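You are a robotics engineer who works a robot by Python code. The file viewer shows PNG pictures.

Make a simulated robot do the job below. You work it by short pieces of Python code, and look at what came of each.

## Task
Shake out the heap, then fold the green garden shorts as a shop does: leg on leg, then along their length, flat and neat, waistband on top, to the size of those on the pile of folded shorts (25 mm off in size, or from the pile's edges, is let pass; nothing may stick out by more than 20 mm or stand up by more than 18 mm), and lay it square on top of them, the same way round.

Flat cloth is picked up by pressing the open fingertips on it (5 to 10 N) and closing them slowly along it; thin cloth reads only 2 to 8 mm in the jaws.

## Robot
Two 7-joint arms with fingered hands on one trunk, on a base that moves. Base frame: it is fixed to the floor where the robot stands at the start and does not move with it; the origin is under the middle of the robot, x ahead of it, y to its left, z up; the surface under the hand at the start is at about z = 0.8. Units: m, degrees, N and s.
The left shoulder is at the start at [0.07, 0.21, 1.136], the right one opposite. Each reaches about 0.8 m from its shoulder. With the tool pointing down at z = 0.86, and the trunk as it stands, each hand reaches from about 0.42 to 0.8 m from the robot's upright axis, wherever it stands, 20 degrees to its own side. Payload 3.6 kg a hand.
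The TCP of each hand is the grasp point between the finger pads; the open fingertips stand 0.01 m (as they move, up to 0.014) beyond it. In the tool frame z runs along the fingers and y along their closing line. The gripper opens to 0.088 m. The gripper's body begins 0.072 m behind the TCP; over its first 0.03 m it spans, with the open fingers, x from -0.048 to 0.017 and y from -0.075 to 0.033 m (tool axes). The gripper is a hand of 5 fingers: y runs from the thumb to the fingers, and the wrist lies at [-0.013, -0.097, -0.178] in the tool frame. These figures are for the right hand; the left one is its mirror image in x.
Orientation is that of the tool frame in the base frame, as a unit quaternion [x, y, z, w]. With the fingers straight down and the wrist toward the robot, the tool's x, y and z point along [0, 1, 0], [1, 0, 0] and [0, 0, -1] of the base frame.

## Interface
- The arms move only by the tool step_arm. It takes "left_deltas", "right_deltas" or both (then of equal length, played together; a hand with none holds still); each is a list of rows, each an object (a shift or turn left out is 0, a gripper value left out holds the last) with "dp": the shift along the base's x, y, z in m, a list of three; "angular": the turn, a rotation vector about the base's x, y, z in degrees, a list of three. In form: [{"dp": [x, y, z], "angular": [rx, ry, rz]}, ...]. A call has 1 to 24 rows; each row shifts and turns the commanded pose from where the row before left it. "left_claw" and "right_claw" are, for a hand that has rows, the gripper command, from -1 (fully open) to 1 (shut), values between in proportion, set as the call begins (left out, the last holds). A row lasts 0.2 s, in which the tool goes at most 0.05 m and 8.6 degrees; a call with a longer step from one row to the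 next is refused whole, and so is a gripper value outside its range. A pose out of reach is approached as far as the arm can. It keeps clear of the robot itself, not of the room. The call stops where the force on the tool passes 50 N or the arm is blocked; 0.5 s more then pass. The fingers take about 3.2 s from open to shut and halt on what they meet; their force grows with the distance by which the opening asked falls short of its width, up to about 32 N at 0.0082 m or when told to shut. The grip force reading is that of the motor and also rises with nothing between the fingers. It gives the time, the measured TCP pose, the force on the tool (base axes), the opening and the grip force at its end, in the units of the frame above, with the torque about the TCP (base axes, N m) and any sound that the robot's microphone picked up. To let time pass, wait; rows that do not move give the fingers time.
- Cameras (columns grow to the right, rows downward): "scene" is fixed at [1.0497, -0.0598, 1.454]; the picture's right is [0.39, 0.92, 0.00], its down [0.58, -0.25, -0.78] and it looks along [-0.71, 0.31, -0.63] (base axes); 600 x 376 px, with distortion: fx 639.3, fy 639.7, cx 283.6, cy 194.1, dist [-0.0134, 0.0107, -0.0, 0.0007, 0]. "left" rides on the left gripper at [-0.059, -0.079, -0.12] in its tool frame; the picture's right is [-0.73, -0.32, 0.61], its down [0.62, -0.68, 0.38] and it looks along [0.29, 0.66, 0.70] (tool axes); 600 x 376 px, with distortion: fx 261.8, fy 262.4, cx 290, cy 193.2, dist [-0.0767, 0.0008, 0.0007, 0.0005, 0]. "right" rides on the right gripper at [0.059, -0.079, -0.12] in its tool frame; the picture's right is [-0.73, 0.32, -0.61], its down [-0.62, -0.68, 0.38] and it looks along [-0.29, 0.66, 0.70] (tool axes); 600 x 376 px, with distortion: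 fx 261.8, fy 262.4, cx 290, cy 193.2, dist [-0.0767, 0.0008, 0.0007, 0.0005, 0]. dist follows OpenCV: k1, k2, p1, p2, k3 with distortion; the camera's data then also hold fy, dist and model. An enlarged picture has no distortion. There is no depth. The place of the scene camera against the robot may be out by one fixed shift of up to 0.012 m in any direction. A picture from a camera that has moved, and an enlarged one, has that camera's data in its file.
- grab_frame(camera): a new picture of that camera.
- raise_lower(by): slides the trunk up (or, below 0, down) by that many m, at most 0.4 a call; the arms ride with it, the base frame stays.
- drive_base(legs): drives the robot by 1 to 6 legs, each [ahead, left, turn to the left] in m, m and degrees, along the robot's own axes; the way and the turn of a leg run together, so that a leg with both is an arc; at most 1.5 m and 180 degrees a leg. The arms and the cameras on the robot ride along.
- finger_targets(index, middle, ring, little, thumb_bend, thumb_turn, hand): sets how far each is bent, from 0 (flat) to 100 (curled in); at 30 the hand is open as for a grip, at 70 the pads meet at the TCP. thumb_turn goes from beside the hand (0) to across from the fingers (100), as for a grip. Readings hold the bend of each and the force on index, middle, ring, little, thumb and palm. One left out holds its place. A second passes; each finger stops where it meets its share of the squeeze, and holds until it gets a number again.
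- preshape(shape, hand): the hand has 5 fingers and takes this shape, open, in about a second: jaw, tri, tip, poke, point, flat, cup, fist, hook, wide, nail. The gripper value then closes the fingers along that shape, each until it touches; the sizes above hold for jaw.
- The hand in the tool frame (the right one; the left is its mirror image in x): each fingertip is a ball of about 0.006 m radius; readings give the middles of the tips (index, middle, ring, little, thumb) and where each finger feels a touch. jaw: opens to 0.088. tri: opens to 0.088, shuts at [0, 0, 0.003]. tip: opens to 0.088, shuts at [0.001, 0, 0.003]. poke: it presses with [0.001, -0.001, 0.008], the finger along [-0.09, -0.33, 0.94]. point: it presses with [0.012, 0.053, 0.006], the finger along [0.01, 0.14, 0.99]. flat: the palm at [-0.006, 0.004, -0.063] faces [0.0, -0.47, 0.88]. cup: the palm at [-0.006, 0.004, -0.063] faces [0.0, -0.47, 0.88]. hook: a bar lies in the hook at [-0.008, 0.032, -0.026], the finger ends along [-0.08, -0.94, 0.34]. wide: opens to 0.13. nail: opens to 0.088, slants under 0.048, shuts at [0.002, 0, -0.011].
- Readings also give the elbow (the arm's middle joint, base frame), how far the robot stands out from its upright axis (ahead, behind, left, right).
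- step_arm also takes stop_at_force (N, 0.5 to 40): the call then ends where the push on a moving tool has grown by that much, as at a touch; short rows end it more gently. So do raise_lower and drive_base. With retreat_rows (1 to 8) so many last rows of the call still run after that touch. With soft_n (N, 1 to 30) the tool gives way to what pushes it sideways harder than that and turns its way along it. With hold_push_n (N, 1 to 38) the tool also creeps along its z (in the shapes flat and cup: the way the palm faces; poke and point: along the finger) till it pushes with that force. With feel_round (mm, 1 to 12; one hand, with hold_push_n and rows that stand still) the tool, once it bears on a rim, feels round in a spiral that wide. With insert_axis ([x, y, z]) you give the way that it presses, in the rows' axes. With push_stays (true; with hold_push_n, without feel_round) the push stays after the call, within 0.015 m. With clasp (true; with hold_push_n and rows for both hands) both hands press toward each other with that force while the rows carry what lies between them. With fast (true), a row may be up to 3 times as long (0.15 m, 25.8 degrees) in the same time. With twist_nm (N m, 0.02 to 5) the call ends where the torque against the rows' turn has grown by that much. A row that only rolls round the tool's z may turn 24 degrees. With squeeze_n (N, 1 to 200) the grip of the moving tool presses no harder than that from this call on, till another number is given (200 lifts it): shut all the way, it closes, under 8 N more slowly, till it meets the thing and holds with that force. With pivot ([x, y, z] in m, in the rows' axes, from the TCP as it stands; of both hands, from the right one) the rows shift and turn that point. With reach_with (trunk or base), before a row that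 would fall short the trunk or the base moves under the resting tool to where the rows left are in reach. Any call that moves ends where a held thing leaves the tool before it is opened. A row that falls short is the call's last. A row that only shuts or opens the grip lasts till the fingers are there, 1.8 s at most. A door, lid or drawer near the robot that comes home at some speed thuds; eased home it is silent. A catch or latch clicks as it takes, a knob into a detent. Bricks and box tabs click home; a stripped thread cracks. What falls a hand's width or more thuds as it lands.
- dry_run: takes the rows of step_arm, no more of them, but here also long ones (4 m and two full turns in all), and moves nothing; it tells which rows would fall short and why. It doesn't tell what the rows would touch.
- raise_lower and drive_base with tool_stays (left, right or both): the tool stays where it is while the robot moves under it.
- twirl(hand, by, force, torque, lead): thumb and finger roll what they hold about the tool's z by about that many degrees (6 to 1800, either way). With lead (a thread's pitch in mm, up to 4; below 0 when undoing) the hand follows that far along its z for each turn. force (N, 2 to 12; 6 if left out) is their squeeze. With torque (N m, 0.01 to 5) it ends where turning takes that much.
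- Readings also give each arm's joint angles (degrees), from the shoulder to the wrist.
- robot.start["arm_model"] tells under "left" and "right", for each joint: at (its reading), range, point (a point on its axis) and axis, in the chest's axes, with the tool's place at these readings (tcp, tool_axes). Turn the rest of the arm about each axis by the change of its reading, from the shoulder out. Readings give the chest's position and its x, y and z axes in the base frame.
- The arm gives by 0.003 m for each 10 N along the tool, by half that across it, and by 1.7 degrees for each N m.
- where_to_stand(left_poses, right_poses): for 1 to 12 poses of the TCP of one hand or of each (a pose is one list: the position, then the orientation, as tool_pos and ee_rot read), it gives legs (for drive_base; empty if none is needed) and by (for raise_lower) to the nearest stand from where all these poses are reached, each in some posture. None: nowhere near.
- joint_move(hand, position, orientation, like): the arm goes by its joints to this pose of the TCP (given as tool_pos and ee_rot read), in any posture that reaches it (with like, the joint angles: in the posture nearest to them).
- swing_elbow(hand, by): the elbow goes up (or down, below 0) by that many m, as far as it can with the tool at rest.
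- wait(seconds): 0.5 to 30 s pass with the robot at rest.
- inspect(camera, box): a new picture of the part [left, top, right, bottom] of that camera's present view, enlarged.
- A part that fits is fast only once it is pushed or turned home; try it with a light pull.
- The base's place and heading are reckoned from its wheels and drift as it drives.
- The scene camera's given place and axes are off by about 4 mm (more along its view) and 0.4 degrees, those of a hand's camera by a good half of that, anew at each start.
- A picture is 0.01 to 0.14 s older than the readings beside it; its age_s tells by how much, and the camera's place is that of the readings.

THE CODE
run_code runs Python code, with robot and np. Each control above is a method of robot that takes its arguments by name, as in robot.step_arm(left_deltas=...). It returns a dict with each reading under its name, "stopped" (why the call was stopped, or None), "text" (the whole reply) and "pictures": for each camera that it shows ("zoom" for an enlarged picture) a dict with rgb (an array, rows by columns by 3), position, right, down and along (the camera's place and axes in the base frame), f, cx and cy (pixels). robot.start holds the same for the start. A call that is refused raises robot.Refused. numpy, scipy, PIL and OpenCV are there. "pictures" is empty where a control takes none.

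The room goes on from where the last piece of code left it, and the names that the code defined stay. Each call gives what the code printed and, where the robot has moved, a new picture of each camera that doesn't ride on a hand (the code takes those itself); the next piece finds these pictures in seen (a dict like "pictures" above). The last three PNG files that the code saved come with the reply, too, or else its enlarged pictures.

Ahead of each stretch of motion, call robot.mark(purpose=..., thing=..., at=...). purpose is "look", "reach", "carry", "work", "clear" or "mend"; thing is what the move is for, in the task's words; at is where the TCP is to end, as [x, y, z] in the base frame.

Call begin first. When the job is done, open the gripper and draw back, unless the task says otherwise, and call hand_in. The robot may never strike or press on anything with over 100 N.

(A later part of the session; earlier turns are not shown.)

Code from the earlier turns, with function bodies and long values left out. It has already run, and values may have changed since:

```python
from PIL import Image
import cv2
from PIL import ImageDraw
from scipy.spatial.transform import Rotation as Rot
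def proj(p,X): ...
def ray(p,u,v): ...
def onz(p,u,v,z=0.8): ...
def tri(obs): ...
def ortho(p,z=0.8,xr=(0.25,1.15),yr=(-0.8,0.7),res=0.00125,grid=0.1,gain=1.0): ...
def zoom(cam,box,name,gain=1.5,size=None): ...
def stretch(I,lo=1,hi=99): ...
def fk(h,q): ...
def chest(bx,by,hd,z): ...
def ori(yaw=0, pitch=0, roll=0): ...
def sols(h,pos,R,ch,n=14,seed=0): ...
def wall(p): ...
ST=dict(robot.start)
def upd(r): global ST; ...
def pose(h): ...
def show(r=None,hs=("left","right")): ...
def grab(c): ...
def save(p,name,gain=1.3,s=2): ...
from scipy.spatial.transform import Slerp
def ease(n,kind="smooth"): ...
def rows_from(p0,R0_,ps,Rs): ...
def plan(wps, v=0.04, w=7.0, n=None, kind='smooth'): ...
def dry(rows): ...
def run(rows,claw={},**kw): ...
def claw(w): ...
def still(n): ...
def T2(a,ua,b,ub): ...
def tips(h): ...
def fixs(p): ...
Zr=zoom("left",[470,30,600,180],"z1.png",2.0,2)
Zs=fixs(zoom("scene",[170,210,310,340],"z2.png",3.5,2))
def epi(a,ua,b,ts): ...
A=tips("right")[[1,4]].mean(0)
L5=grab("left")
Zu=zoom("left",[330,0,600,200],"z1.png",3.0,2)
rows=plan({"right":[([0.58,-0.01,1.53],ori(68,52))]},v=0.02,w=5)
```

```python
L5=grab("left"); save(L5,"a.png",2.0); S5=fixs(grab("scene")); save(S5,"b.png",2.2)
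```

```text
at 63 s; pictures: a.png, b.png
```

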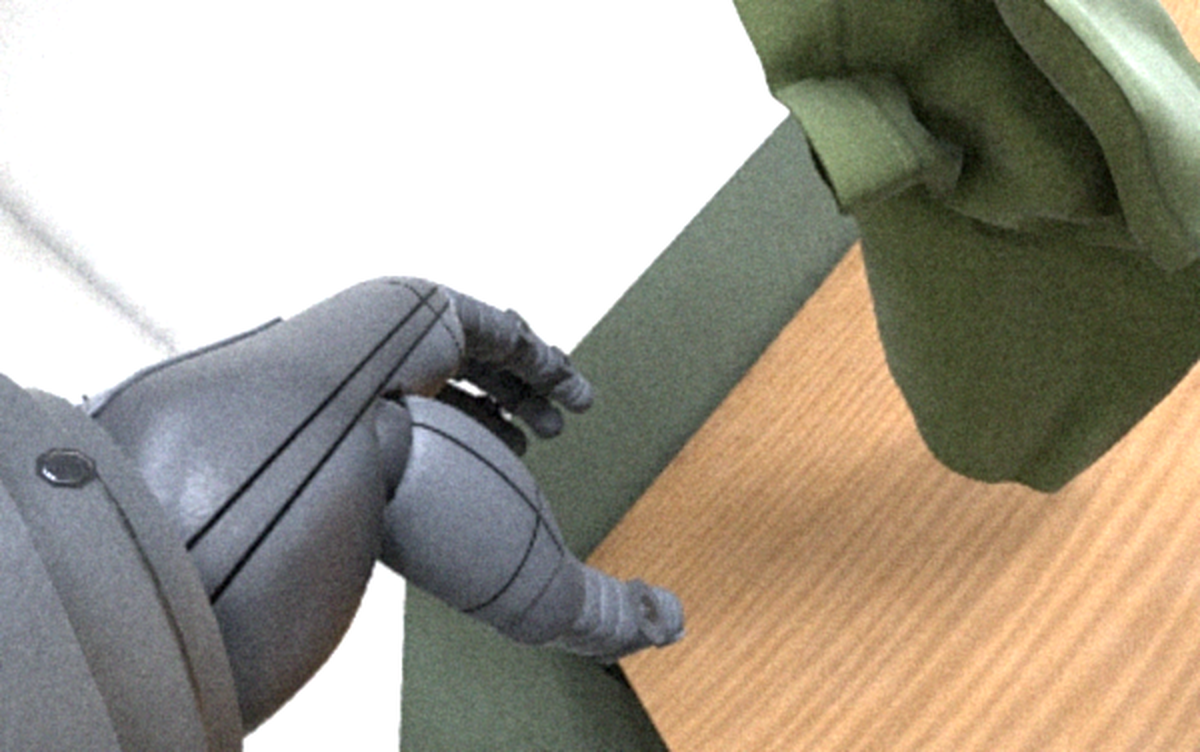

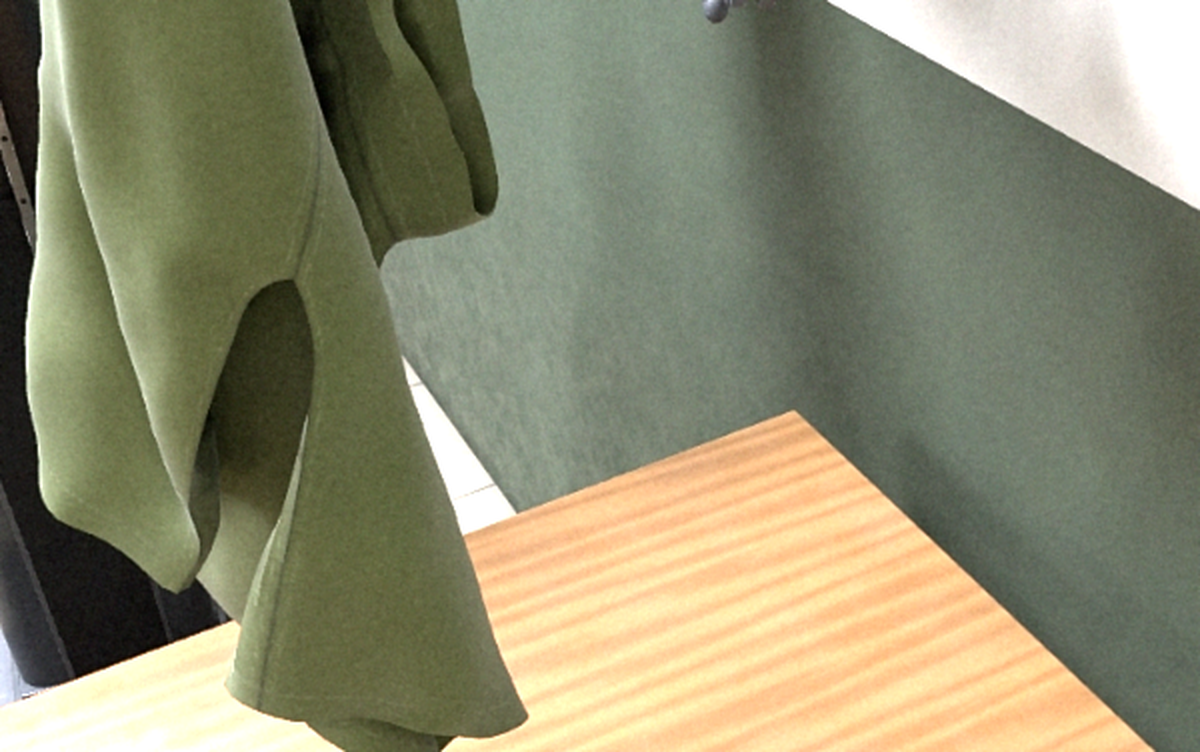

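```python
Zu=zoom("left",[360,20,490,125],"z1.png",2.6,2)
Zs=fixs(zoom("scene",[150,20,290,140],"z2.png",3.5,2))
zoom("right",[220,190,340,300],"z3.png",2.5,2);
```

```text
z1.png (377, 600, 3)
z2.png (377, 600, 3)
z3.png (377, 600, 3)
at 68 s; pictures: z1.png, z2.png, z3.png
```

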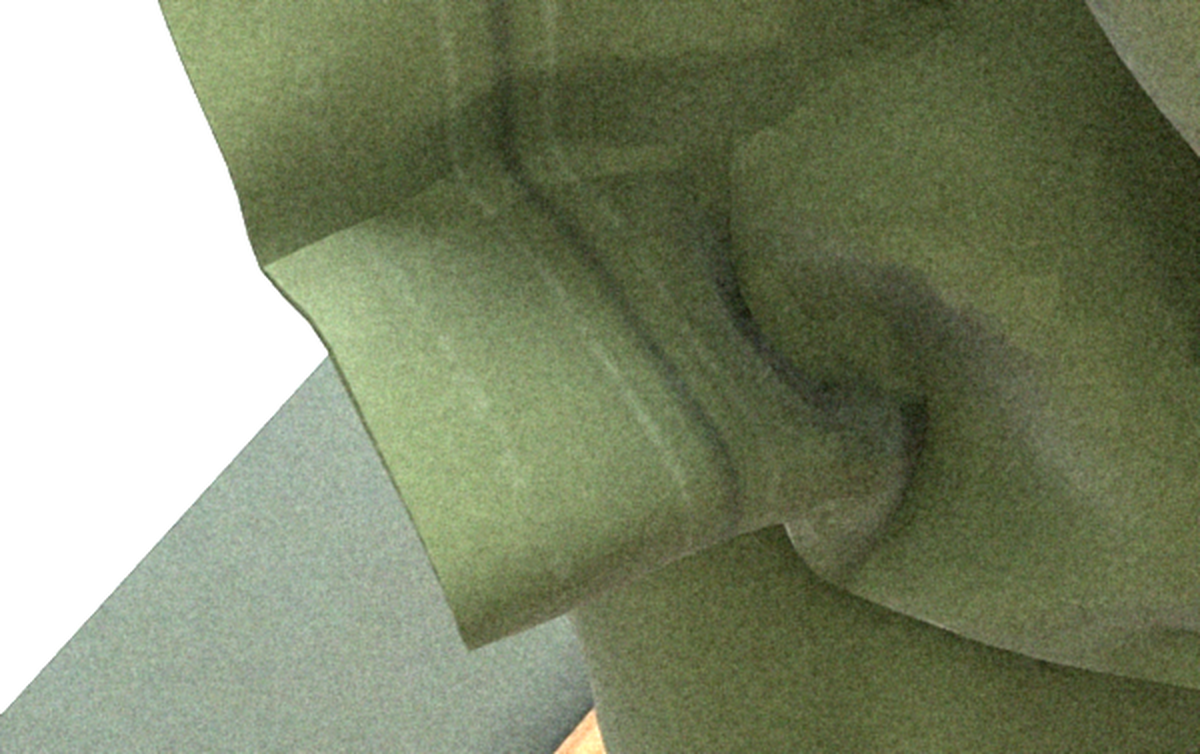

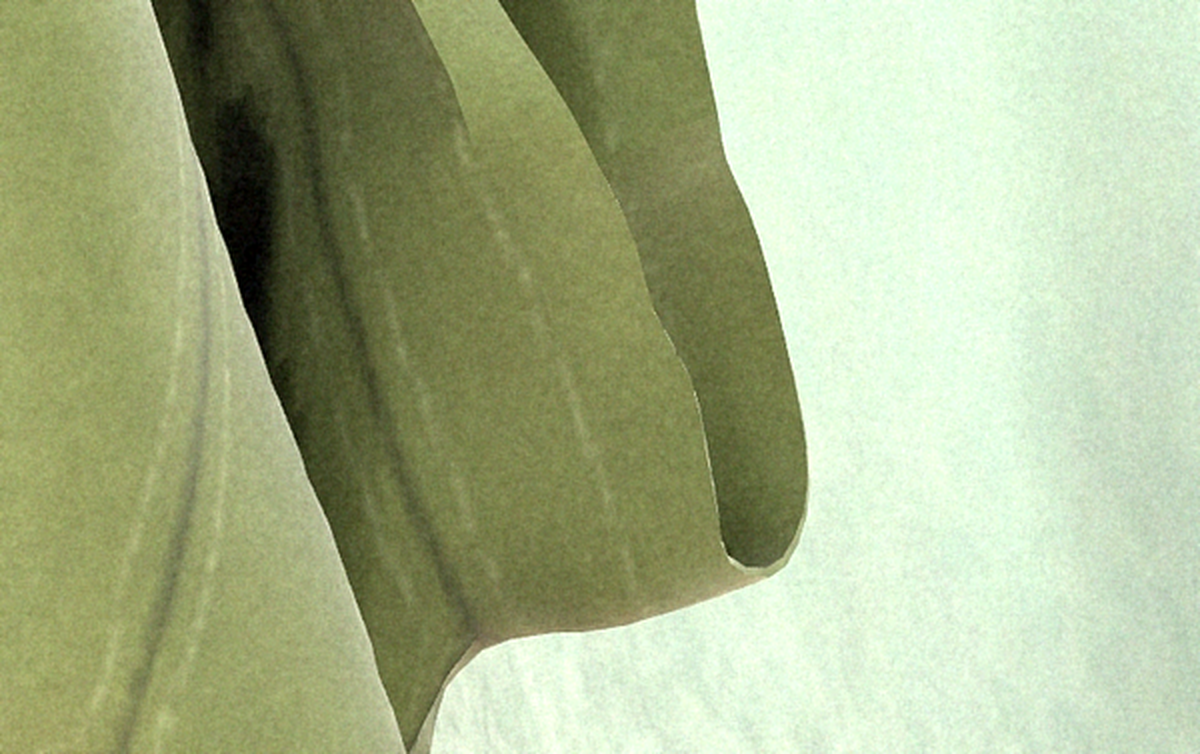

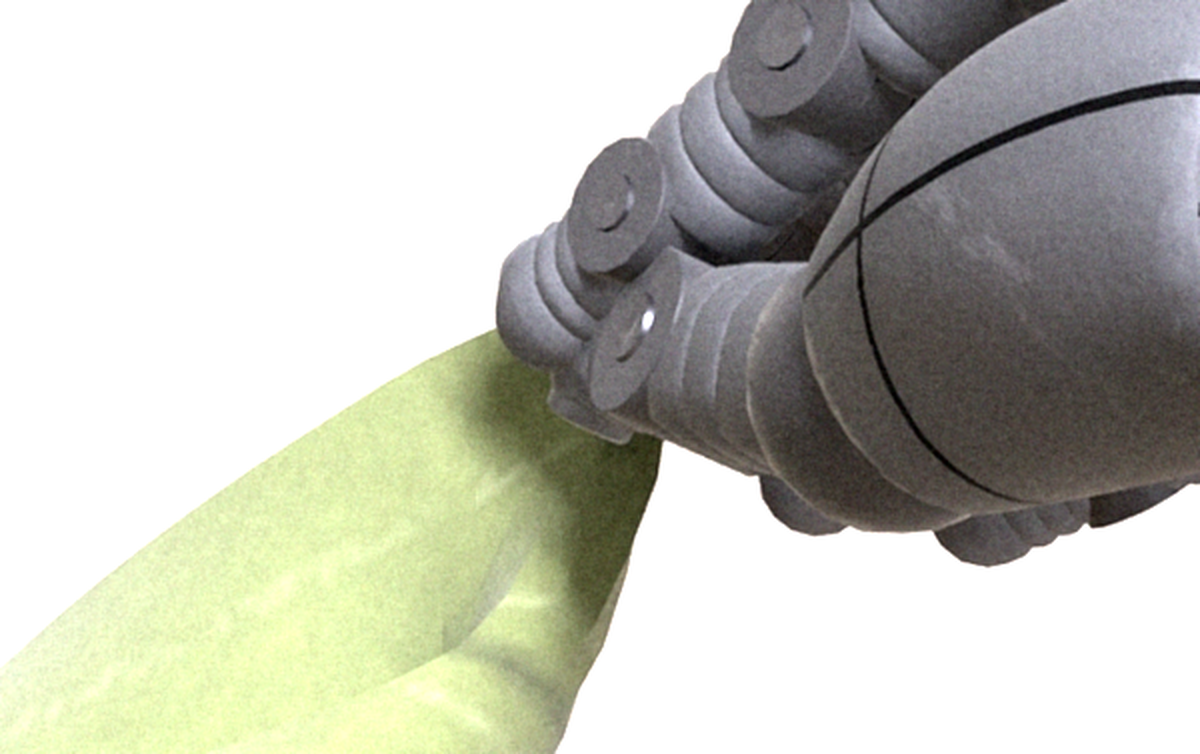

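```python
print("D",T2(Zu,(470,648),Zs,(778,570)))
print("seam end",T2(Zu,(730,535),Zs,(478,642)))
print("C",T2(Zu,(262,265),Zs,(725,160)))
ims=[]
for i in range(4):
    a=robot.inspect(camera="scene",box=[150,20,290,140]); b=robot.inspect(camera="left",box=[360,20,490,125])
    ims.append(np.vstack([a["pictures"]["zoom"]["rgb"],b["pictures"]["zoom"]["rgb"]])[::2,::2]); print(a.get("t"),b.get("t"))
Image.fromarray(np.clip(np.hstack(ims)*2.6,0,255).astype(np.uint8)).save("a.png")
```

```text
D (array([0.6004, 0.0909, 1.1655]), [array([-0.1,  0.1]), array([-0.,  0.])])
seam end (array([0.5869, 0.0539, 1.154 ]), [array([ 6.4, -8.2]), array([8.8, 3.6])])
C (array([0.6025, 0.0837, 1.2294]), [array([-3.6,  6.1]), array([-6.2, -2.6])])
None None
None None
None None
None None
at 68 s; pictures: a.png
```

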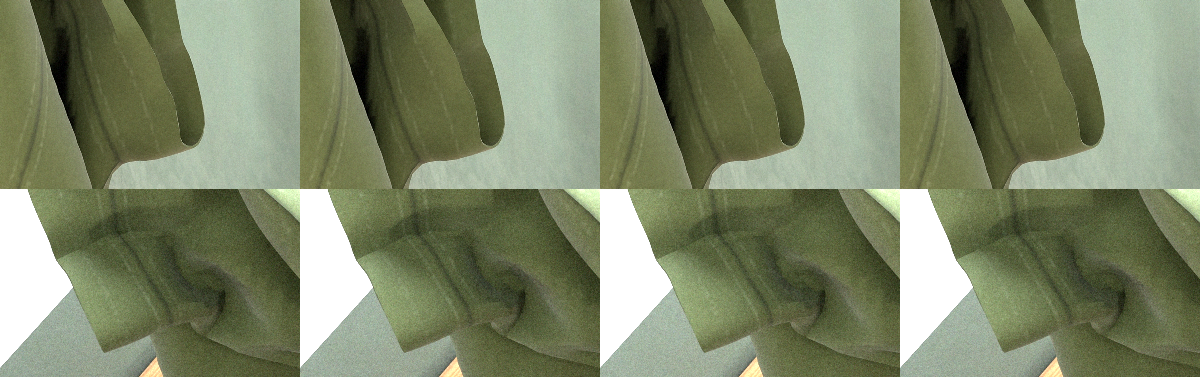

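```python
D=np.array([0.600,0.091,1.1655]); sd=np.array([-0.0135,-0.037,-0.0115]); sd/=np.linalg.norm(sd)
G=D+0.02*sd+np.array([0,0,0.014]); print(G)
ch=chest(0.021,-0.163,0,1.3375)
for yaw in (-20,-10,0,10):
    Rg=ori(yaw,0,-74); pre=G-0.07*Rg[:,2]
    s=sols("left",G,Rg,ch,n=6)
    print(yaw,[(q.round(0),e.round(2),round(m)) for q,e,m in sorted(s,key=lambda a:-a[2])[:1]])
    dry(plan({"left":[(pre,Rg),(G,Rg)]}))
```

```text
[0.5934 0.073  1.1739]
-20 [(array([ 57.,  52., -57.,  63., 148., -66.,  -8.]), array([0.27, 0.27, 1.24]), 15)]
dry: 15 rows: every row is in reach
-10 [(array([ 58.,  60., -65.,  76., 155., -48.,  -8.]), array([0.24, 0.3 , 1.26]), 9)]
dry: 15 rows: every row is in reach
0 [(array([  99.,   64., -126.,   87.,   27.,   33.,  138.]), array([0.24, 0.31, 1.34]), 21)]
dry: 15 rows: every row is in reach
10 [(array([ 46.,  69., -57.,  97., 145., -18.,   7.]), array([0.19, 0.32, 1.26]), 19)]
dry: 15 rows: every row is in reach
at 68 s; pictures: scene
```

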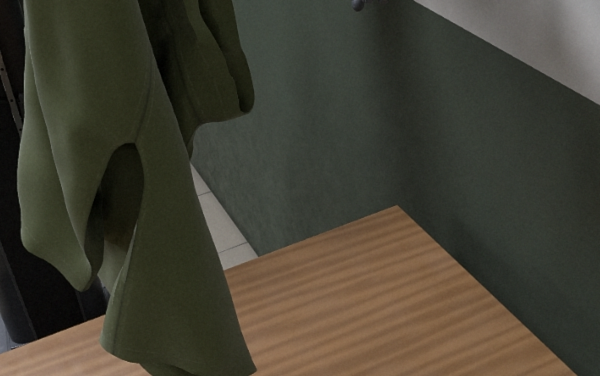

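```python
Rg=ori(-14,0,-74); pre=G-0.07*Rg[:,2]
robot.mark(purpose="reach",thing="left end of the waistband",at=list(map(float,G)))
rows=plan({"left":[(pre+[-0.02,0.05,0.005],ori(-15,8,-55)),(pre,Rg)]})
if dry(rows):
    run(rows,{"left":claw(0.06)}); show(); print(tips("left"))
    Zu=zoom("left",[240,120,440,320],"z1.png",2.2,2)
    Zs=fixs(zoom("scene",[170,0,350,150],"z2.png",3.5,2))
```

```text
dry: 13 rows: every row is in reach
  >> ["left joints allow a turn about the tool's z of: [20.0, -70.0]"]
t 71.0 stopped None base [0.0207, -0.1648, 0.0] chest z 1.3369
  left [0.6104 0.1383 1.1937] ypr [-14.2   0.  -73.8] F [-2.7, -0.6, -0.1] w 0.0605 g 0.1 ff [0.0, 0.0, 0.1, 0.1, 0.0, 0.0]
     q [67.5, 57.3, -71.1, 56.3, 159.3, -67.4, -12.3] elbow [0.268, 0.289, 1.273] wall 0.212
  right [ 0.5798 -0.0097  1.5302] ypr [67.5 52.2  0.1] F [1.2, 1.7, -1.4] w 0.0 g 13.3 ff [0.0, 0.1, 0.0, 0.1, 0.0, 0.1]
     q [137.0, 11.8, -120.3, 75.3, -129.0, -17.7, -93.0] elbow [0.308, -0.413, 1.55] wall 0.917
[[0.6437 0.1248 1.1975]
 [0.645  0.1291 1.1835]
 [0.6469 0.1362 1.1718]
 [0.6506 0.1482 1.1623]
 [0.5737 0.1443 1.1925]]
z1.png (377, 600, 3)
z2.png (377, 600, 3)
at 71 s; pictures: scene, z1.png, z2.png
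```

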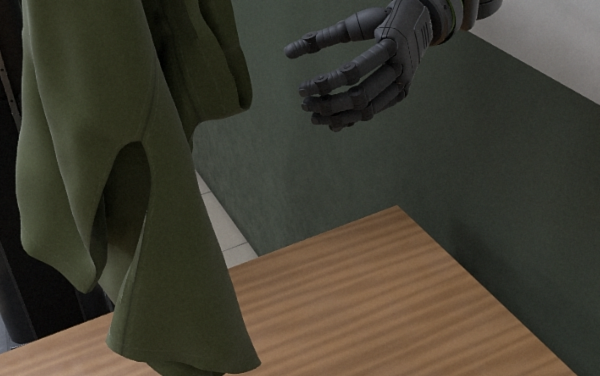

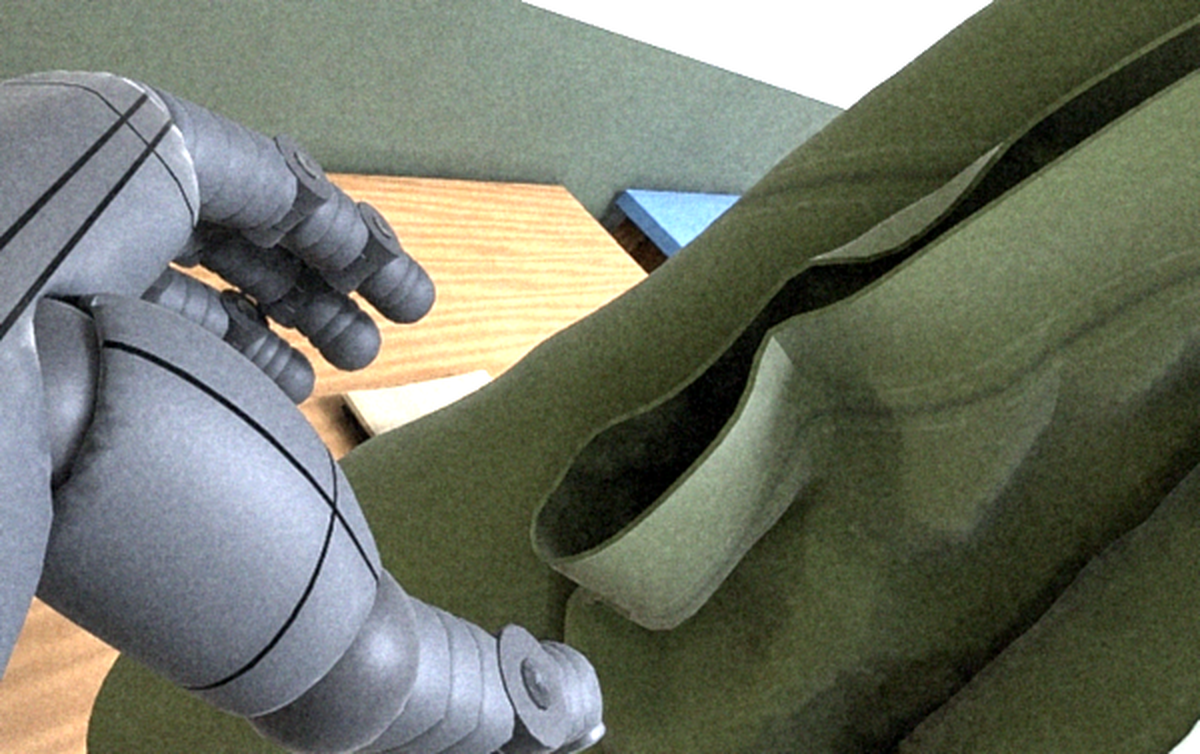

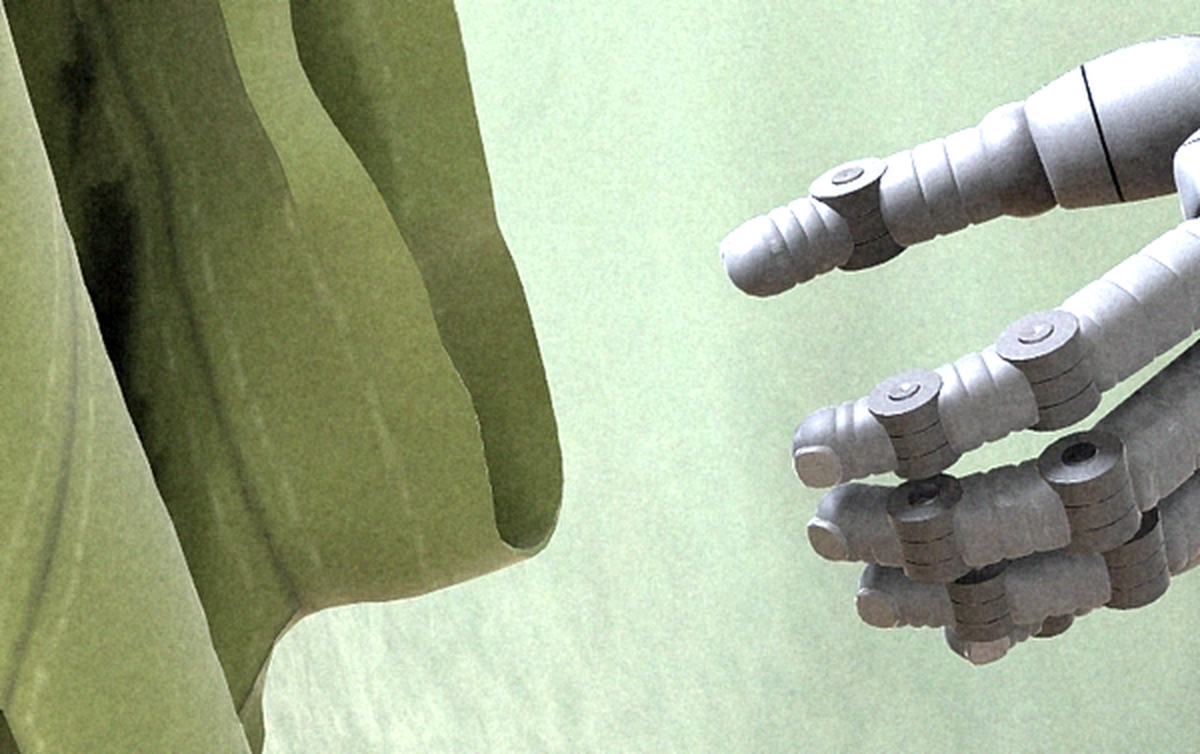

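```python
print("D",T2(Zu,(548,562),Zs,(530,550)))
print("C",T2(Zu,(770,335),Zs,(497,222)))
print("upper kink",T2(Zu,(597,435),Zs,(468,395)))
print("seam end",T2(Zu,(660,630),Zs,(300,612)))
print(proj(Zs,tips("left"))*2); print(proj(Zu,tips("left"))*2)
```

```text
D (array([0.5978, 0.0899, 1.1655]), [array([0.5, 0.1]), array([0.5, 0.4])])
C (array([0.6021, 0.0848, 1.2301]), [array([-2.1,  0.3]), array([-1.2, -2. ])])
upper kink (array([0.6066, 0.0826, 1.1956]), [array([18.6, -0.4]), array([16.3, 16.3])])
seam end (array([0.5792, 0.0525, 1.1526]), [array([-2.8, -0. ]), array([-2.5, -2.7])])
[[831.3821 472.0911]
 [856.9806 546.4594]
 [899.241  604.5731]
 [971.9929 648.5958]
 [765.4334 289.1207]]
[[404.1053 293.9285]
 [347.0078 339.5502]
 [285.4225 373.9423]
 [204.9224 395.2909]
 [542.3063 679.9553]]
at 71 s; pictures: none, as the robot has not moved
```

```python
G=np.array([0.590,0.069,1.177])
rows=plan({"left":[(G,Rg)]},v=0.02)
run(rows,{"left":claw(0.05)},squeeze_n=14)
run({"left":still(7)},{"left":1},squeeze_n=14); show(hs=["left"]); print(ST["left_fingertips"])
Zu=zoom("left",[240,120,440,320],"z1.png",2.2,2)
Zs=fixs(zoom("scene",[170,0,350,150],"z2.png",3.5,2))
```

```text
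>> ["left joints allow a turn about the tool's z of: [40.0, -80.0]"]
  >> ["left joints allow a turn about the tool's z of: [40.0, -80.0]"]
t 76.8 stopped None base [0.0207, -0.1648, 0.0] chest z 1.3367
  left [0.5898 0.0685 1.1764] ypr [-13.8  -0.1 -74. ] F [-2.7, -0.4, 0.3] w 0.0 g 13.6 ff [0.0, 0.0, 0.1, 0.0, 0.1, 0.0]
     q [50.5, 57.5, -51.6, 76.0, 145.1, -54.3, -2.6] elbow [0.243, 0.293, 1.234] wall 0.205
[[-0.0071, 0.0032, 0.0046], [0.0116, 0.0001, 0.0034], [0.0236, -0.0011, -0.0003], [0.0347, 0.0004, -0.0103], [0.0002, -0.0074, 0.0038]]
z1.png (377, 600, 3)
z2.png (377, 600, 3)
at 78 s; pictures: scene, z1.png, z2.png
```

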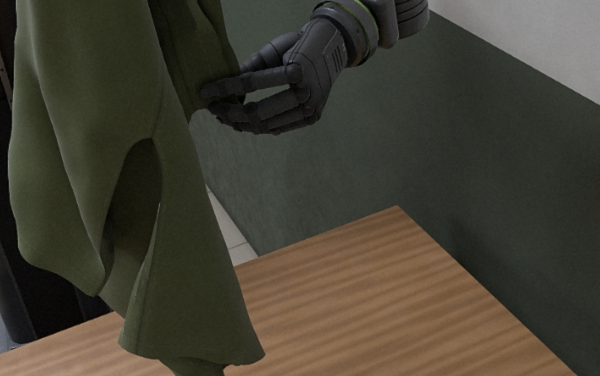

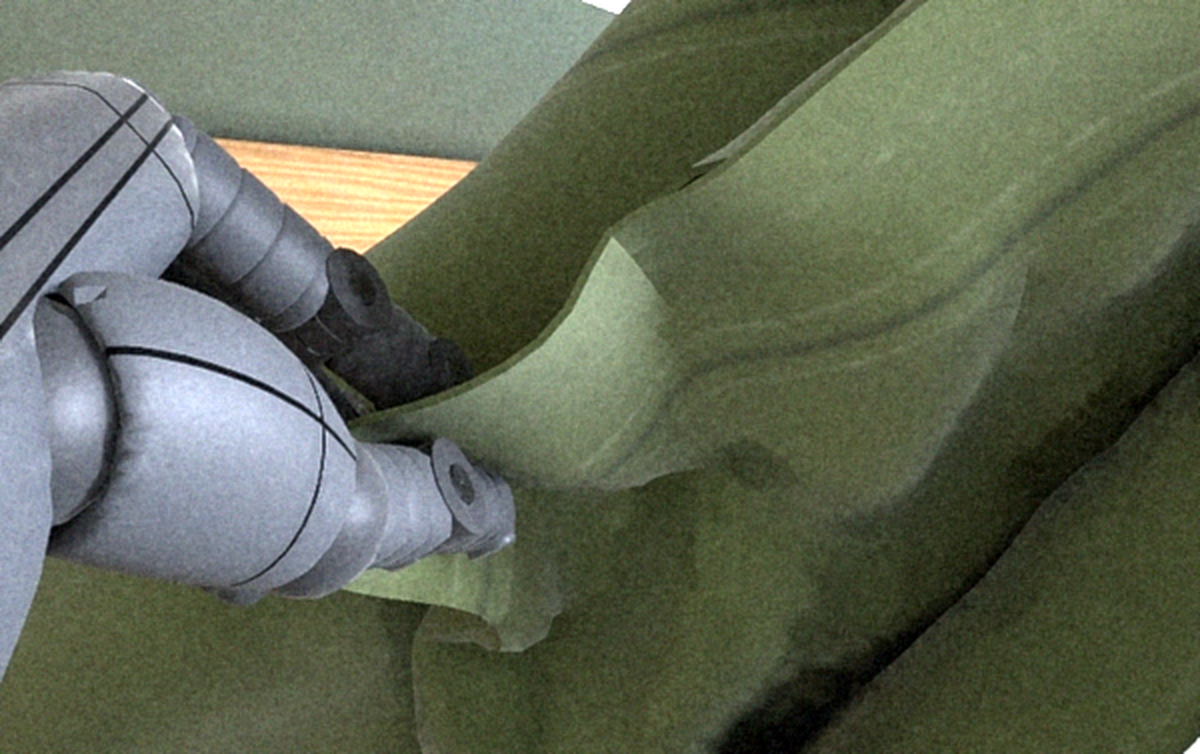

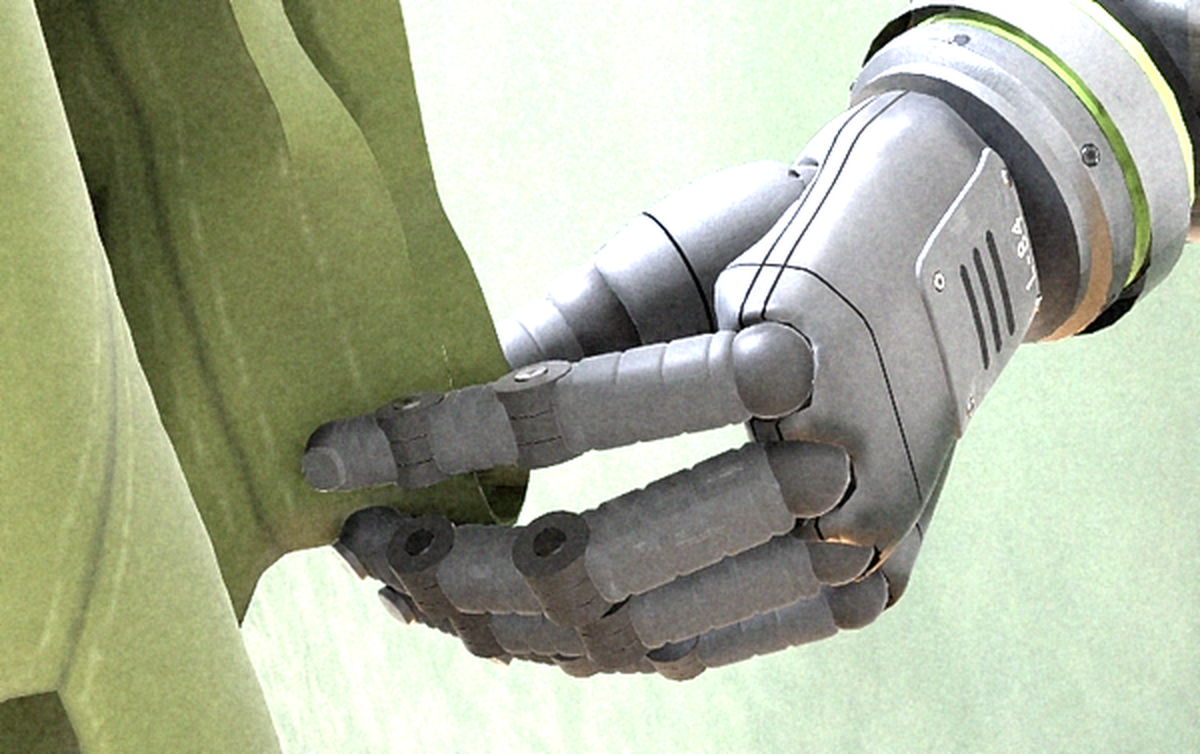

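```python
pl,Rl=pose("left"); pr,Rr=pose("right")
m0=(pl+pr)/2; m1=np.array([0.57,-0.02,1.41])
RL1=ori(0,35,-5); RR1=ori(18,35,25)
sl=Slerp([0,1],Rot.from_matrix([Rl,RL1])); sr=Slerp([0,1],Rot.from_matrix([Rr,RR1]))
u0=(pl-pr)/np.linalg.norm(pl-pr); u1=np.array([-np.sin(np.radians(5)),np.cos(np.radians(5)),0])
W={"left":[],"right":[]}
for s in (0.25,0.5,0.75,1.0):
    om=np.arccos(u0@u1); u=(np.sin((1-s)*om)*u0+np.sin(s*om)*u1)/np.sin(om)
    m=m0+(m1-m0)*s; d=0.345
    W["left"].append((m+u*d/2,sl(s).as_matrix())); W["right"].append((m-u*d/2,sr(s).as_matrix()))
robot.mark(purpose="work",thing="spread the green garden shorts by the waistband",at=list(map(float,W["left"][-1][0])))
rows=plan(W,v=0.025,w=6)
if dry(rows):
    run(rows); show(); print(ST["left_fingertips"],ST["right_fingertips"])
    save(grab("left"),"a.png",1.6); save(grab("right"),"b.png",1.6)
```

```text
dry: 16 rows: every row is in reach
  >> ["left joints allow a turn about the tool's z of: [80.0, -20.0]", "right joints allow a turn about the tool's z of: [130.0, -110.0]"]
t 82.3 stopped None base [0.0207, -0.1648, 0.0] chest z 1.3365
  left [0.5539 0.1521 1.4107] ypr [-0.2 35.  -4.8] F [-0.8, -2.4, -1.0] w 0.0 g 13.7 ff [0.0, 0.0, 0.0, 0.0, 0.0, 0.2]
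     q [84.1, 77.2, -49.6, 119.7, 61.4, -63.2, 45.0] elbow [0.181, 0.34, 1.346] wall 0.152
  right [ 0.5843 -0.1928  1.4103] ypr [18.  35.1 25.2] F [0.7, 1.6, -0.9] w 0.0 g 13.3 ff [0.0, 0.0, 0.1, 0.1, 0.0, 0.0]
     q [138.6, 40.7, -123.3, 110.4, -128.2, 18.1, -83.6] elbow [0.265, -0.556, 1.512] wall 1.056
[[-0.0071, 0.0032, 0.0046], [0.0115, 0.0007, 0.0046], [0.0236, -0.0011, -0.0003], [0.0347, 0.0004, -0.0103], [0.0002, -0.0074, 0.0038]] [[0.0073, -0.0023, 0.002], [-0.0089, 0.0048, 0.0057], [-0.023, -0.0014, -0.0005], [-0.0353, 0.0001, -0.01], [-0.0012, -0.0018, 0.0019]]
at 83 s; pictures: scene, a.png, b.png
```

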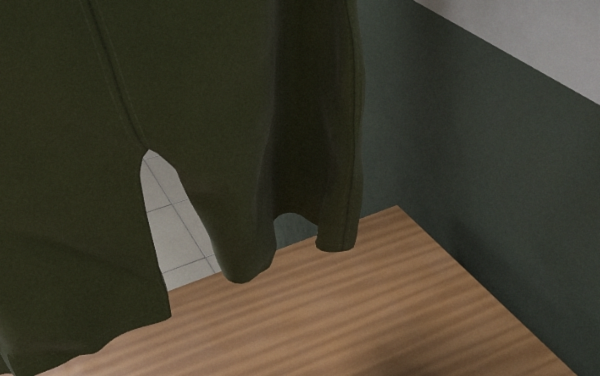

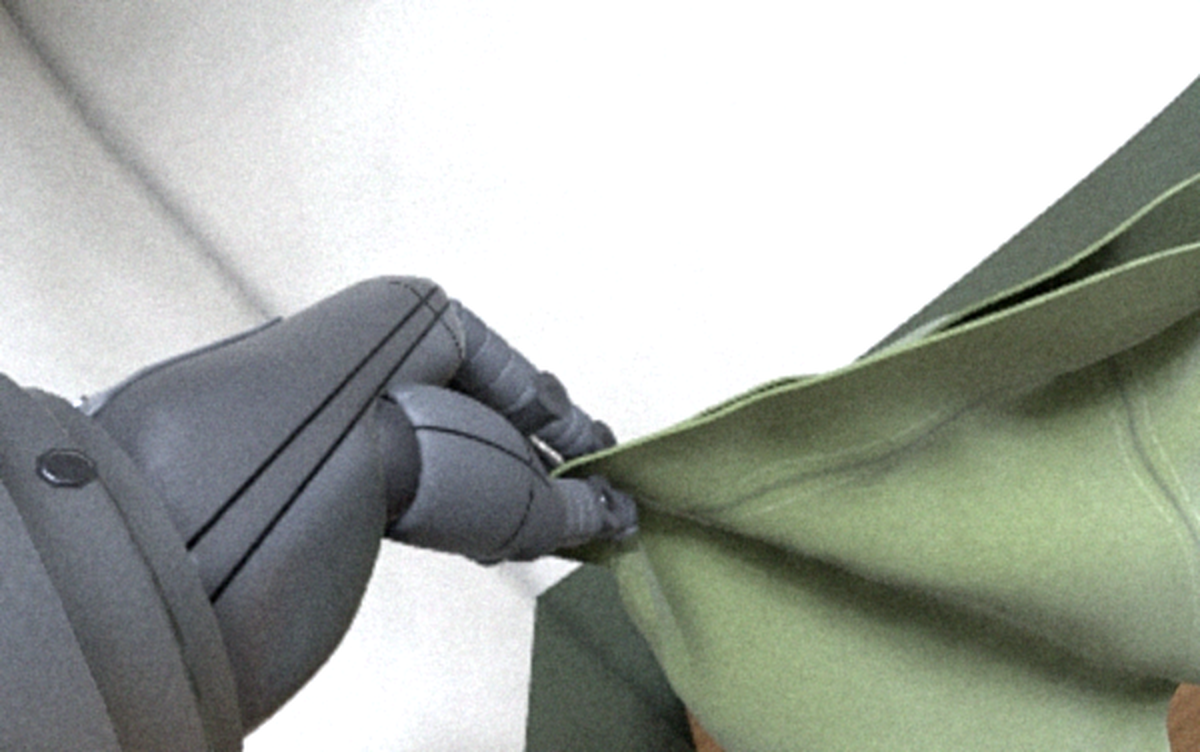

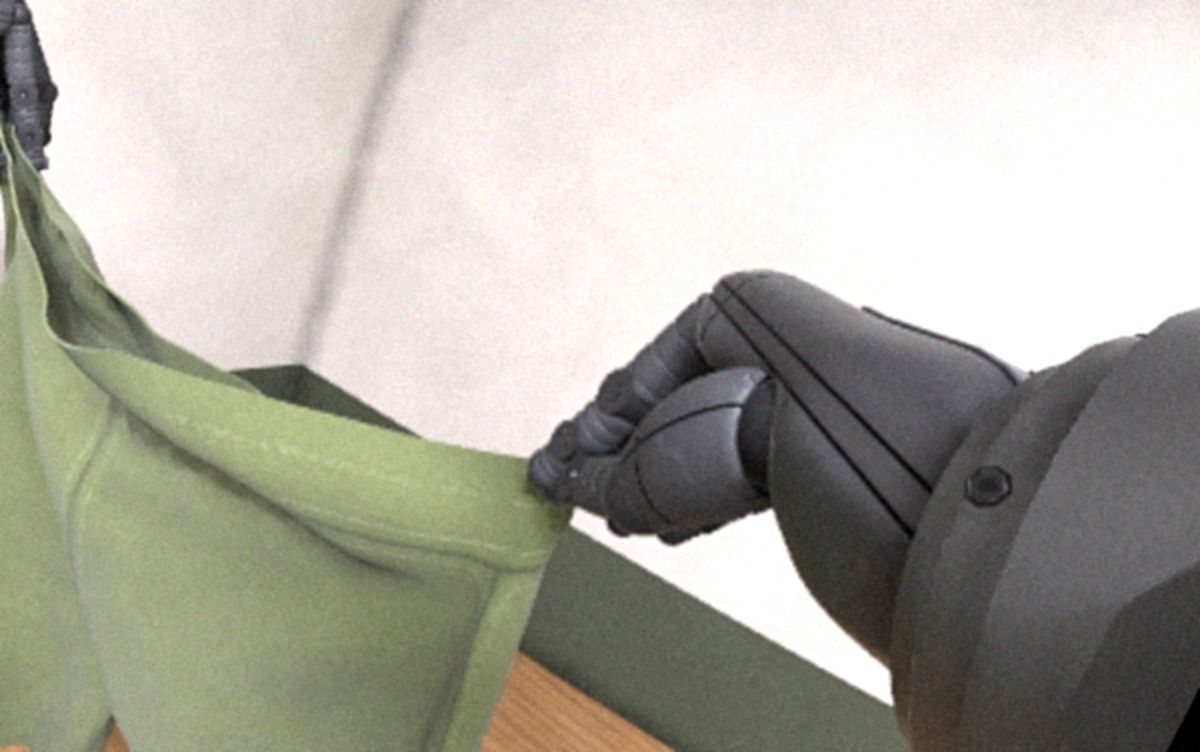

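```python
S6=fixs(grab("scene")); save(S6,"a.png",3.0)
L6=grab("left"); R6=grab("right")
def vplane(p,x0,nrm_deg=5,yr=(-0.4,0.4),zr=(0.8,1.5),res=0.001,gain=2.0):
    ys=np.arange(yr[1],yr[0],-res); zs=np.arange(zr[1],zr[0],-res); Y,Z=np.meshgrid(ys,zs)
    X=x0-np.tan(np.radians(nrm_deg))*Y
    uv=np.nan_to_num(proj(p,np.stack([X,Y,Z],-1)),nan=-10).astype(np.float32)
    im=cv2.remap(np.ascontiguousarray(p["rgb"]),uv[...,0],uv[...,1],cv2.INTER_CUBIC)
    I=Image.fromarray(np.clip(im*gain,0,255).astype(np.uint8)); D=ImageDraw.Draw(I,"RGBA")
    for z in np.arange(np.ceil(zr[0]*10)/10,zr[1],0.1):
        v=(zr[1]-z)/res; D.line([(0,v),(I.width,v)],fill=(255,255,255,70)); D.text((2,v-11),f"{z:.1f}",fill=(255,0,0,255))
    for y in np.arange(np.ceil(yr[0]*10)/10,yr[1],0.1):
        u=(yr[1]-y)/res; D.line([(u,0),(u,I.height)],fill=(255,255,255,70)); D.text((u+2,2),f"{y:.1f}",fill=(255,0,0,255))
    return I
vplane(S6,0.57,gain=3.0).save("b.png")
print("sag point",T2(L6,(1110,350),R6,(115,405)))
zoom("right",[0,50,300,376],"z1.png",1.6,2);
```

```text
sag point (array([0.5636, 0.0044, 1.3401]), [array([6.1, 4.7]), array([ 3.8, -3.6])])
z1.png (377, 600, 3)
at 88 s; pictures: a.png, b.png, z1.png
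```

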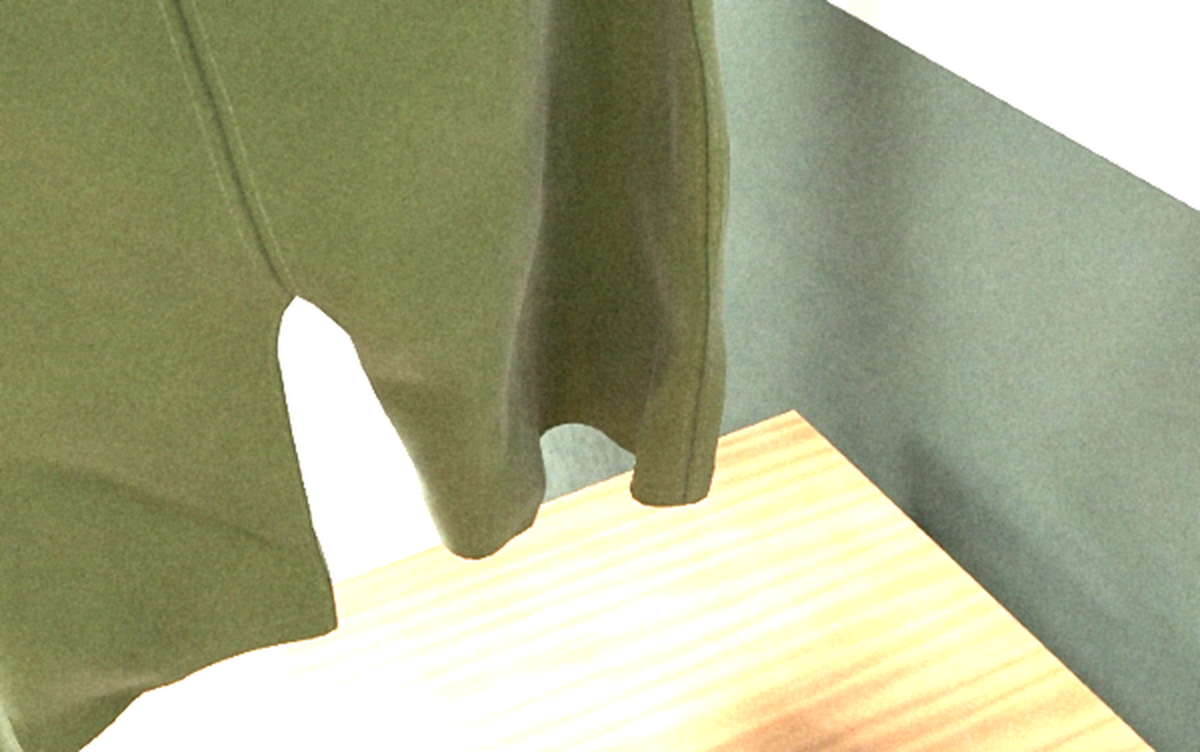

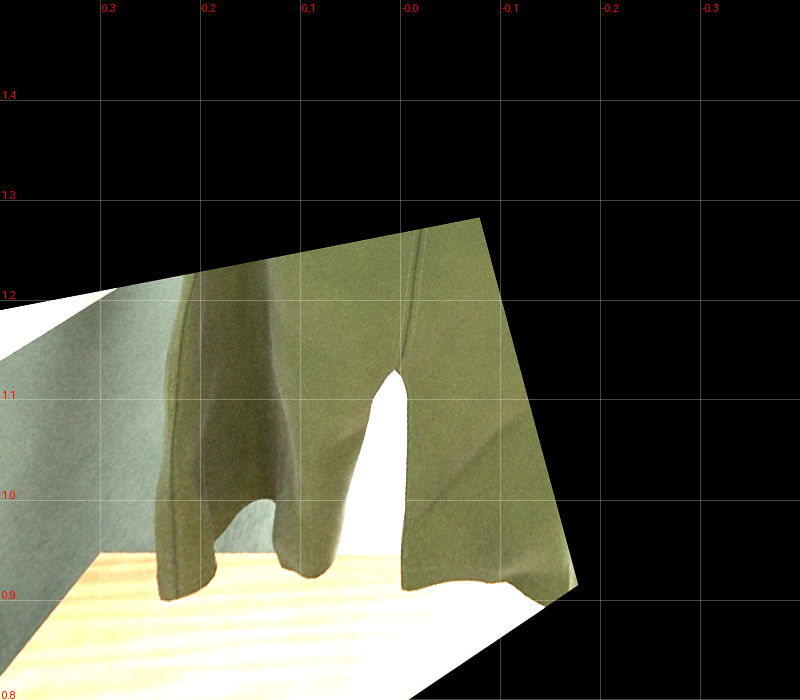

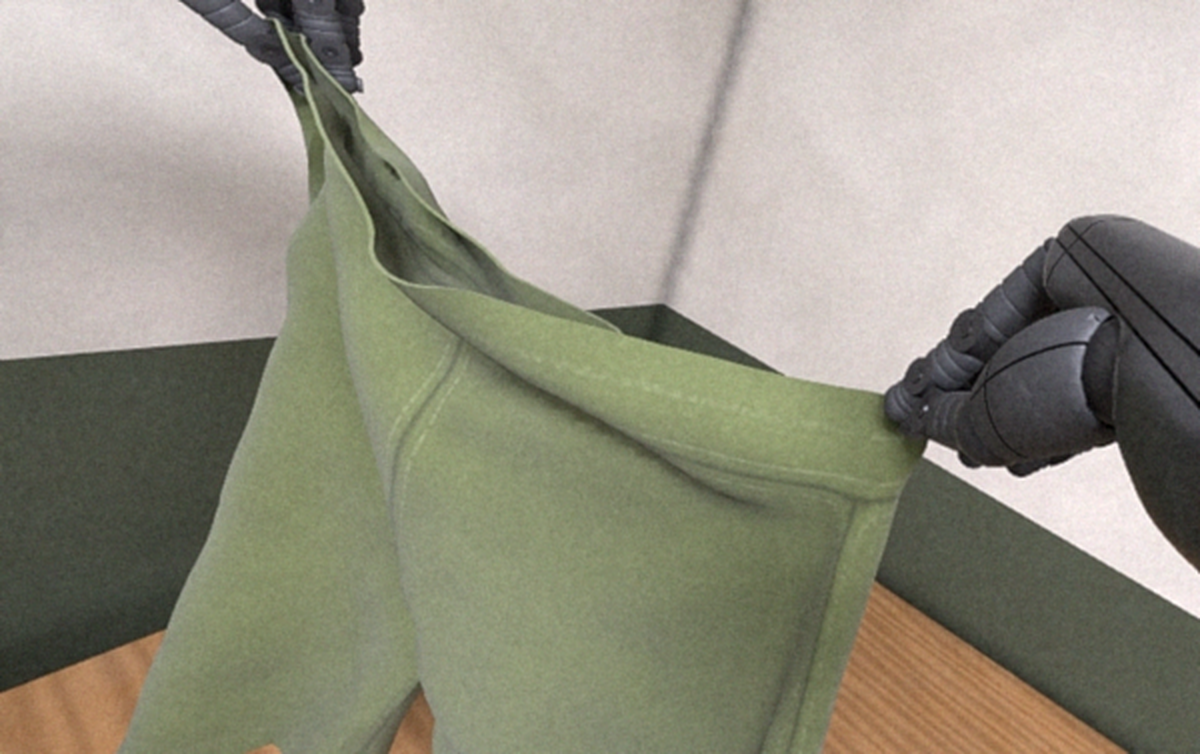

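```python
TH=np.radians(5.3); EU=np.array([np.cos(TH),np.sin(TH),0]); EV=np.array([-np.sin(TH),np.cos(TH),0]); EZ=np.array([0,0,1.])
def uvz(u,v,z): return u*EU+v*EV+z*EZ
def touv(p): return np.array([np.dot(p,EU),np.dot(p,EV),p[2]])
robot.mark(purpose="work",thing="shake out the green garden shorts",at=list(map(float,pose("left")[0])))
sh=[(0.01,0.03),(0.035,0.03),(-0.06,-0.09),(0.05,0.08),(-0.06,-0.09),(0.04,0.06),(-0.015,-0.02),(0,0)]
rl=[];rr=[]
for i,(du,dz) in enumerate(sh):
    sp=0.004 if i==0 else 0
    rl.append({"dp":list(map(float,uvz(du,sp,dz)))}); rr.append({"dp":list(map(float,uvz(du,-sp,dz)))})
r=run({"left":rl,"right":rr},fast=True); show(); print(ST["left_fingertips"],ST["right_fingertips"])
print(touv(pose("left")[0]),touv(pose("right")[0]))
```

```text
>> ["left joints allow a turn about the tool's z of: [80.0, -20.0]", "right joints allow a turn about the tool's z of: [130.0, -110.0]"]
t 92.0 stopped None base [0.0207, -0.1648, 0.0] chest z 1.3368
  left [0.5531 0.1555 1.4111] ypr [-0.2 35.  -4.9] F [-1.1, -3.3, -0.2] w 0.0 g 14.0 ff [0.0, 0.0, 0.1, 0.0, 0.0, 0.0]
     q [81.4, 77.3, -46.5, 119.5, 61.7, -63.4, 44.1] elbow [0.18, 0.341, 1.344] wall 0.151
  right [ 0.5832 -0.1971  1.4115] ypr [18.  34.9 25.3] F [1.0, 1.5, -1.2] w 0.0 g 14.2 ff [0.0, 0.1, 0.0, 0.0, 0.1, 0.1]
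     q [132.9, 43.9, -115.7, 110.5, -121.2, 22.1, -94.6] elbow [0.272, -0.569, 1.491] wall 1.07
[[-0.0071, 0.0032, 0.0046], [0.0115, 0.0007, 0.0046], [0.0236, -0.0011, -0.0003], [0.0347, 0.0004, -0.0103], [0.0002, -0.0074, 0.0038]] [[0.0073, -0.0023, 0.002], [-0.0093, 0.0043, 0.0047], [-0.023, -0.0014, -0.0005], [-0.0353, 0.0001, -0.01], [-0.0011, -0.0014, 0.0024]]
[0.5651 0.1037 1.4111] [ 0.5625 -0.2501  1.4115]
at 92 s; pictures: scene
```

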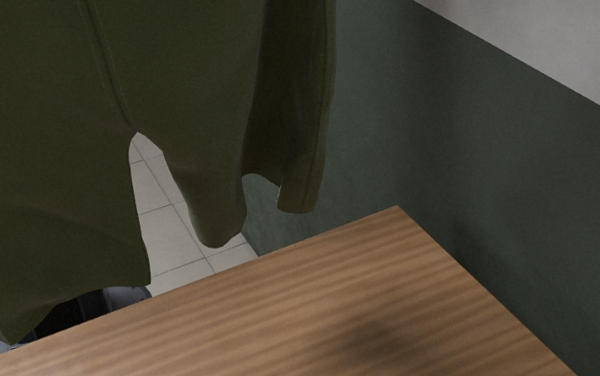

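```python
VC=-0.04; HW=0.177
def both(u,z,Rl=None,Rr=None,hw=HW,vc=None):
    vc=VC if vc is None else vc
    return (uvz(u,vc+hw,z),Rl),(uvz(u,vc-hw,z),Rr)
def mk(*a): return {"left":[x[0] for x in a],"right":[x[1] for x in a]}
RL=ori(5,8,0); RR=ori(12,8,18)
robot.mark(purpose="work",thing="lay the green garden shorts flat on the table",at=list(map(float,uvz(0.385,VC+HW,1.0))))
rows=plan(mk(both(0.45,1.41,ori(3,20,-2),ori(15,20,22),vc=-0.055),both(0.385,1.36,RL,RR),both(0.385,1.2,RL,RR)),v=0.028)
if dry(rows):
    run(rows); show()
    save(grab("left"),"a.png",1.6); save(grab("right"),"b.png",1.6)
```

```text
dry: 15 rows: left hand would fall short: row 6, 7, 8, 15 (row 6: joint 1, 6 at its end (1 is at the shoulder); short by 0.023 m and 3.0 degrees; the last pose is in reach with the trunk moved by -0.15 m; with reach_with the robot looks for a place from which the rows are in reach)
right hand would fall short: row 13, 14 (row 13: joint 4 at its end (1 is at the shoulder); short by 0.009 m and 0.0 degrees; the last pose is in reach with the trunk moved by -0.05 m; with reach_with the robot looks for a place from which the rows are in reach)
at 92 s; pictures: scene
```

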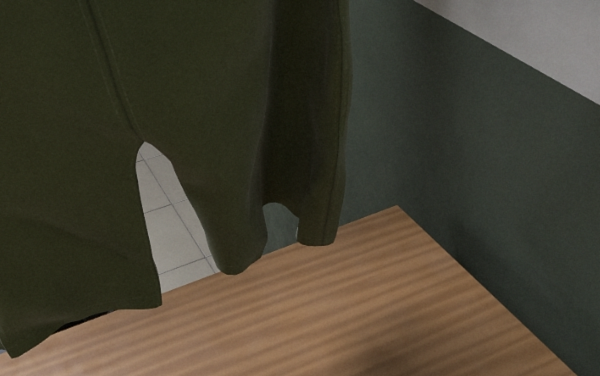

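```python
def leg_to(x,y,hd):
    bx,by,bh=ST["robot x, y, heading"]; a=np.radians(bh); dx,dy=x-bx,y-by
    return [float(np.cos(a)*dx+np.sin(a)*dy),float(-np.sin(a)*dx+np.cos(a)*dy),float(hd-bh)]
def base_uv(): b=ST["robot x, y, heading"]; return touv(np.array([b[0],b[1],0]))[:2].round(4),b[2]
r=upd(robot.drive_base(legs=[[-0.175*np.cos(TH),-0.175*np.sin(TH),0]])); show(); print(base_uv(),touv(pose("left")[0]),touv(pose("right")[0]))
rows=plan(mk(both(0.385,1.38,ori(3,28,-2),ori(15,28,22),vc=-0.05),both(0.385,1.2,RL,RR)),v=0.03)
dry(rows)
save(grab("left"),"a.png",1.6); save(grab("right"),"b.png",1.6)
```

```text
t 98.6 stopped None base [-0.1585, -0.1784, -0.0] chest z 1.3367
  left [0.3785 0.1414 1.4104] ypr [-0.2 34.9 -4.9] F [-0.9, -2.6, -0.6] w 0.0 g 13.9 ff [0.0, 0.0, 0.1, 0.0, 0.0, 0.0]
     q [81.4, 77.3, -46.5, 119.5, 61.7, -63.4, 44.1] elbow [0.003, 0.326, 1.344] wall 0.15
  right [ 0.4094 -0.2112  1.4106] ypr [18.  34.8 25.3] F [1.1, 1.7, -1.0] w 0.0 g 13.9 ff [0.0, 0.0, 0.0, 0.1, 0.1, 0.0]
     q [132.9, 43.9, -115.7, 110.5, -121.1, 22.0, -94.6] elbow [0.097, -0.583, 1.49] wall 1.068
(array([-0.1743, -0.163 ]), -0.0) [0.3899 0.1058 1.4104] [ 0.3881 -0.2481  1.4106]
dry: 9 rows: every row is in reach
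at 100 s; pictures: scene, a.png, b.png
```

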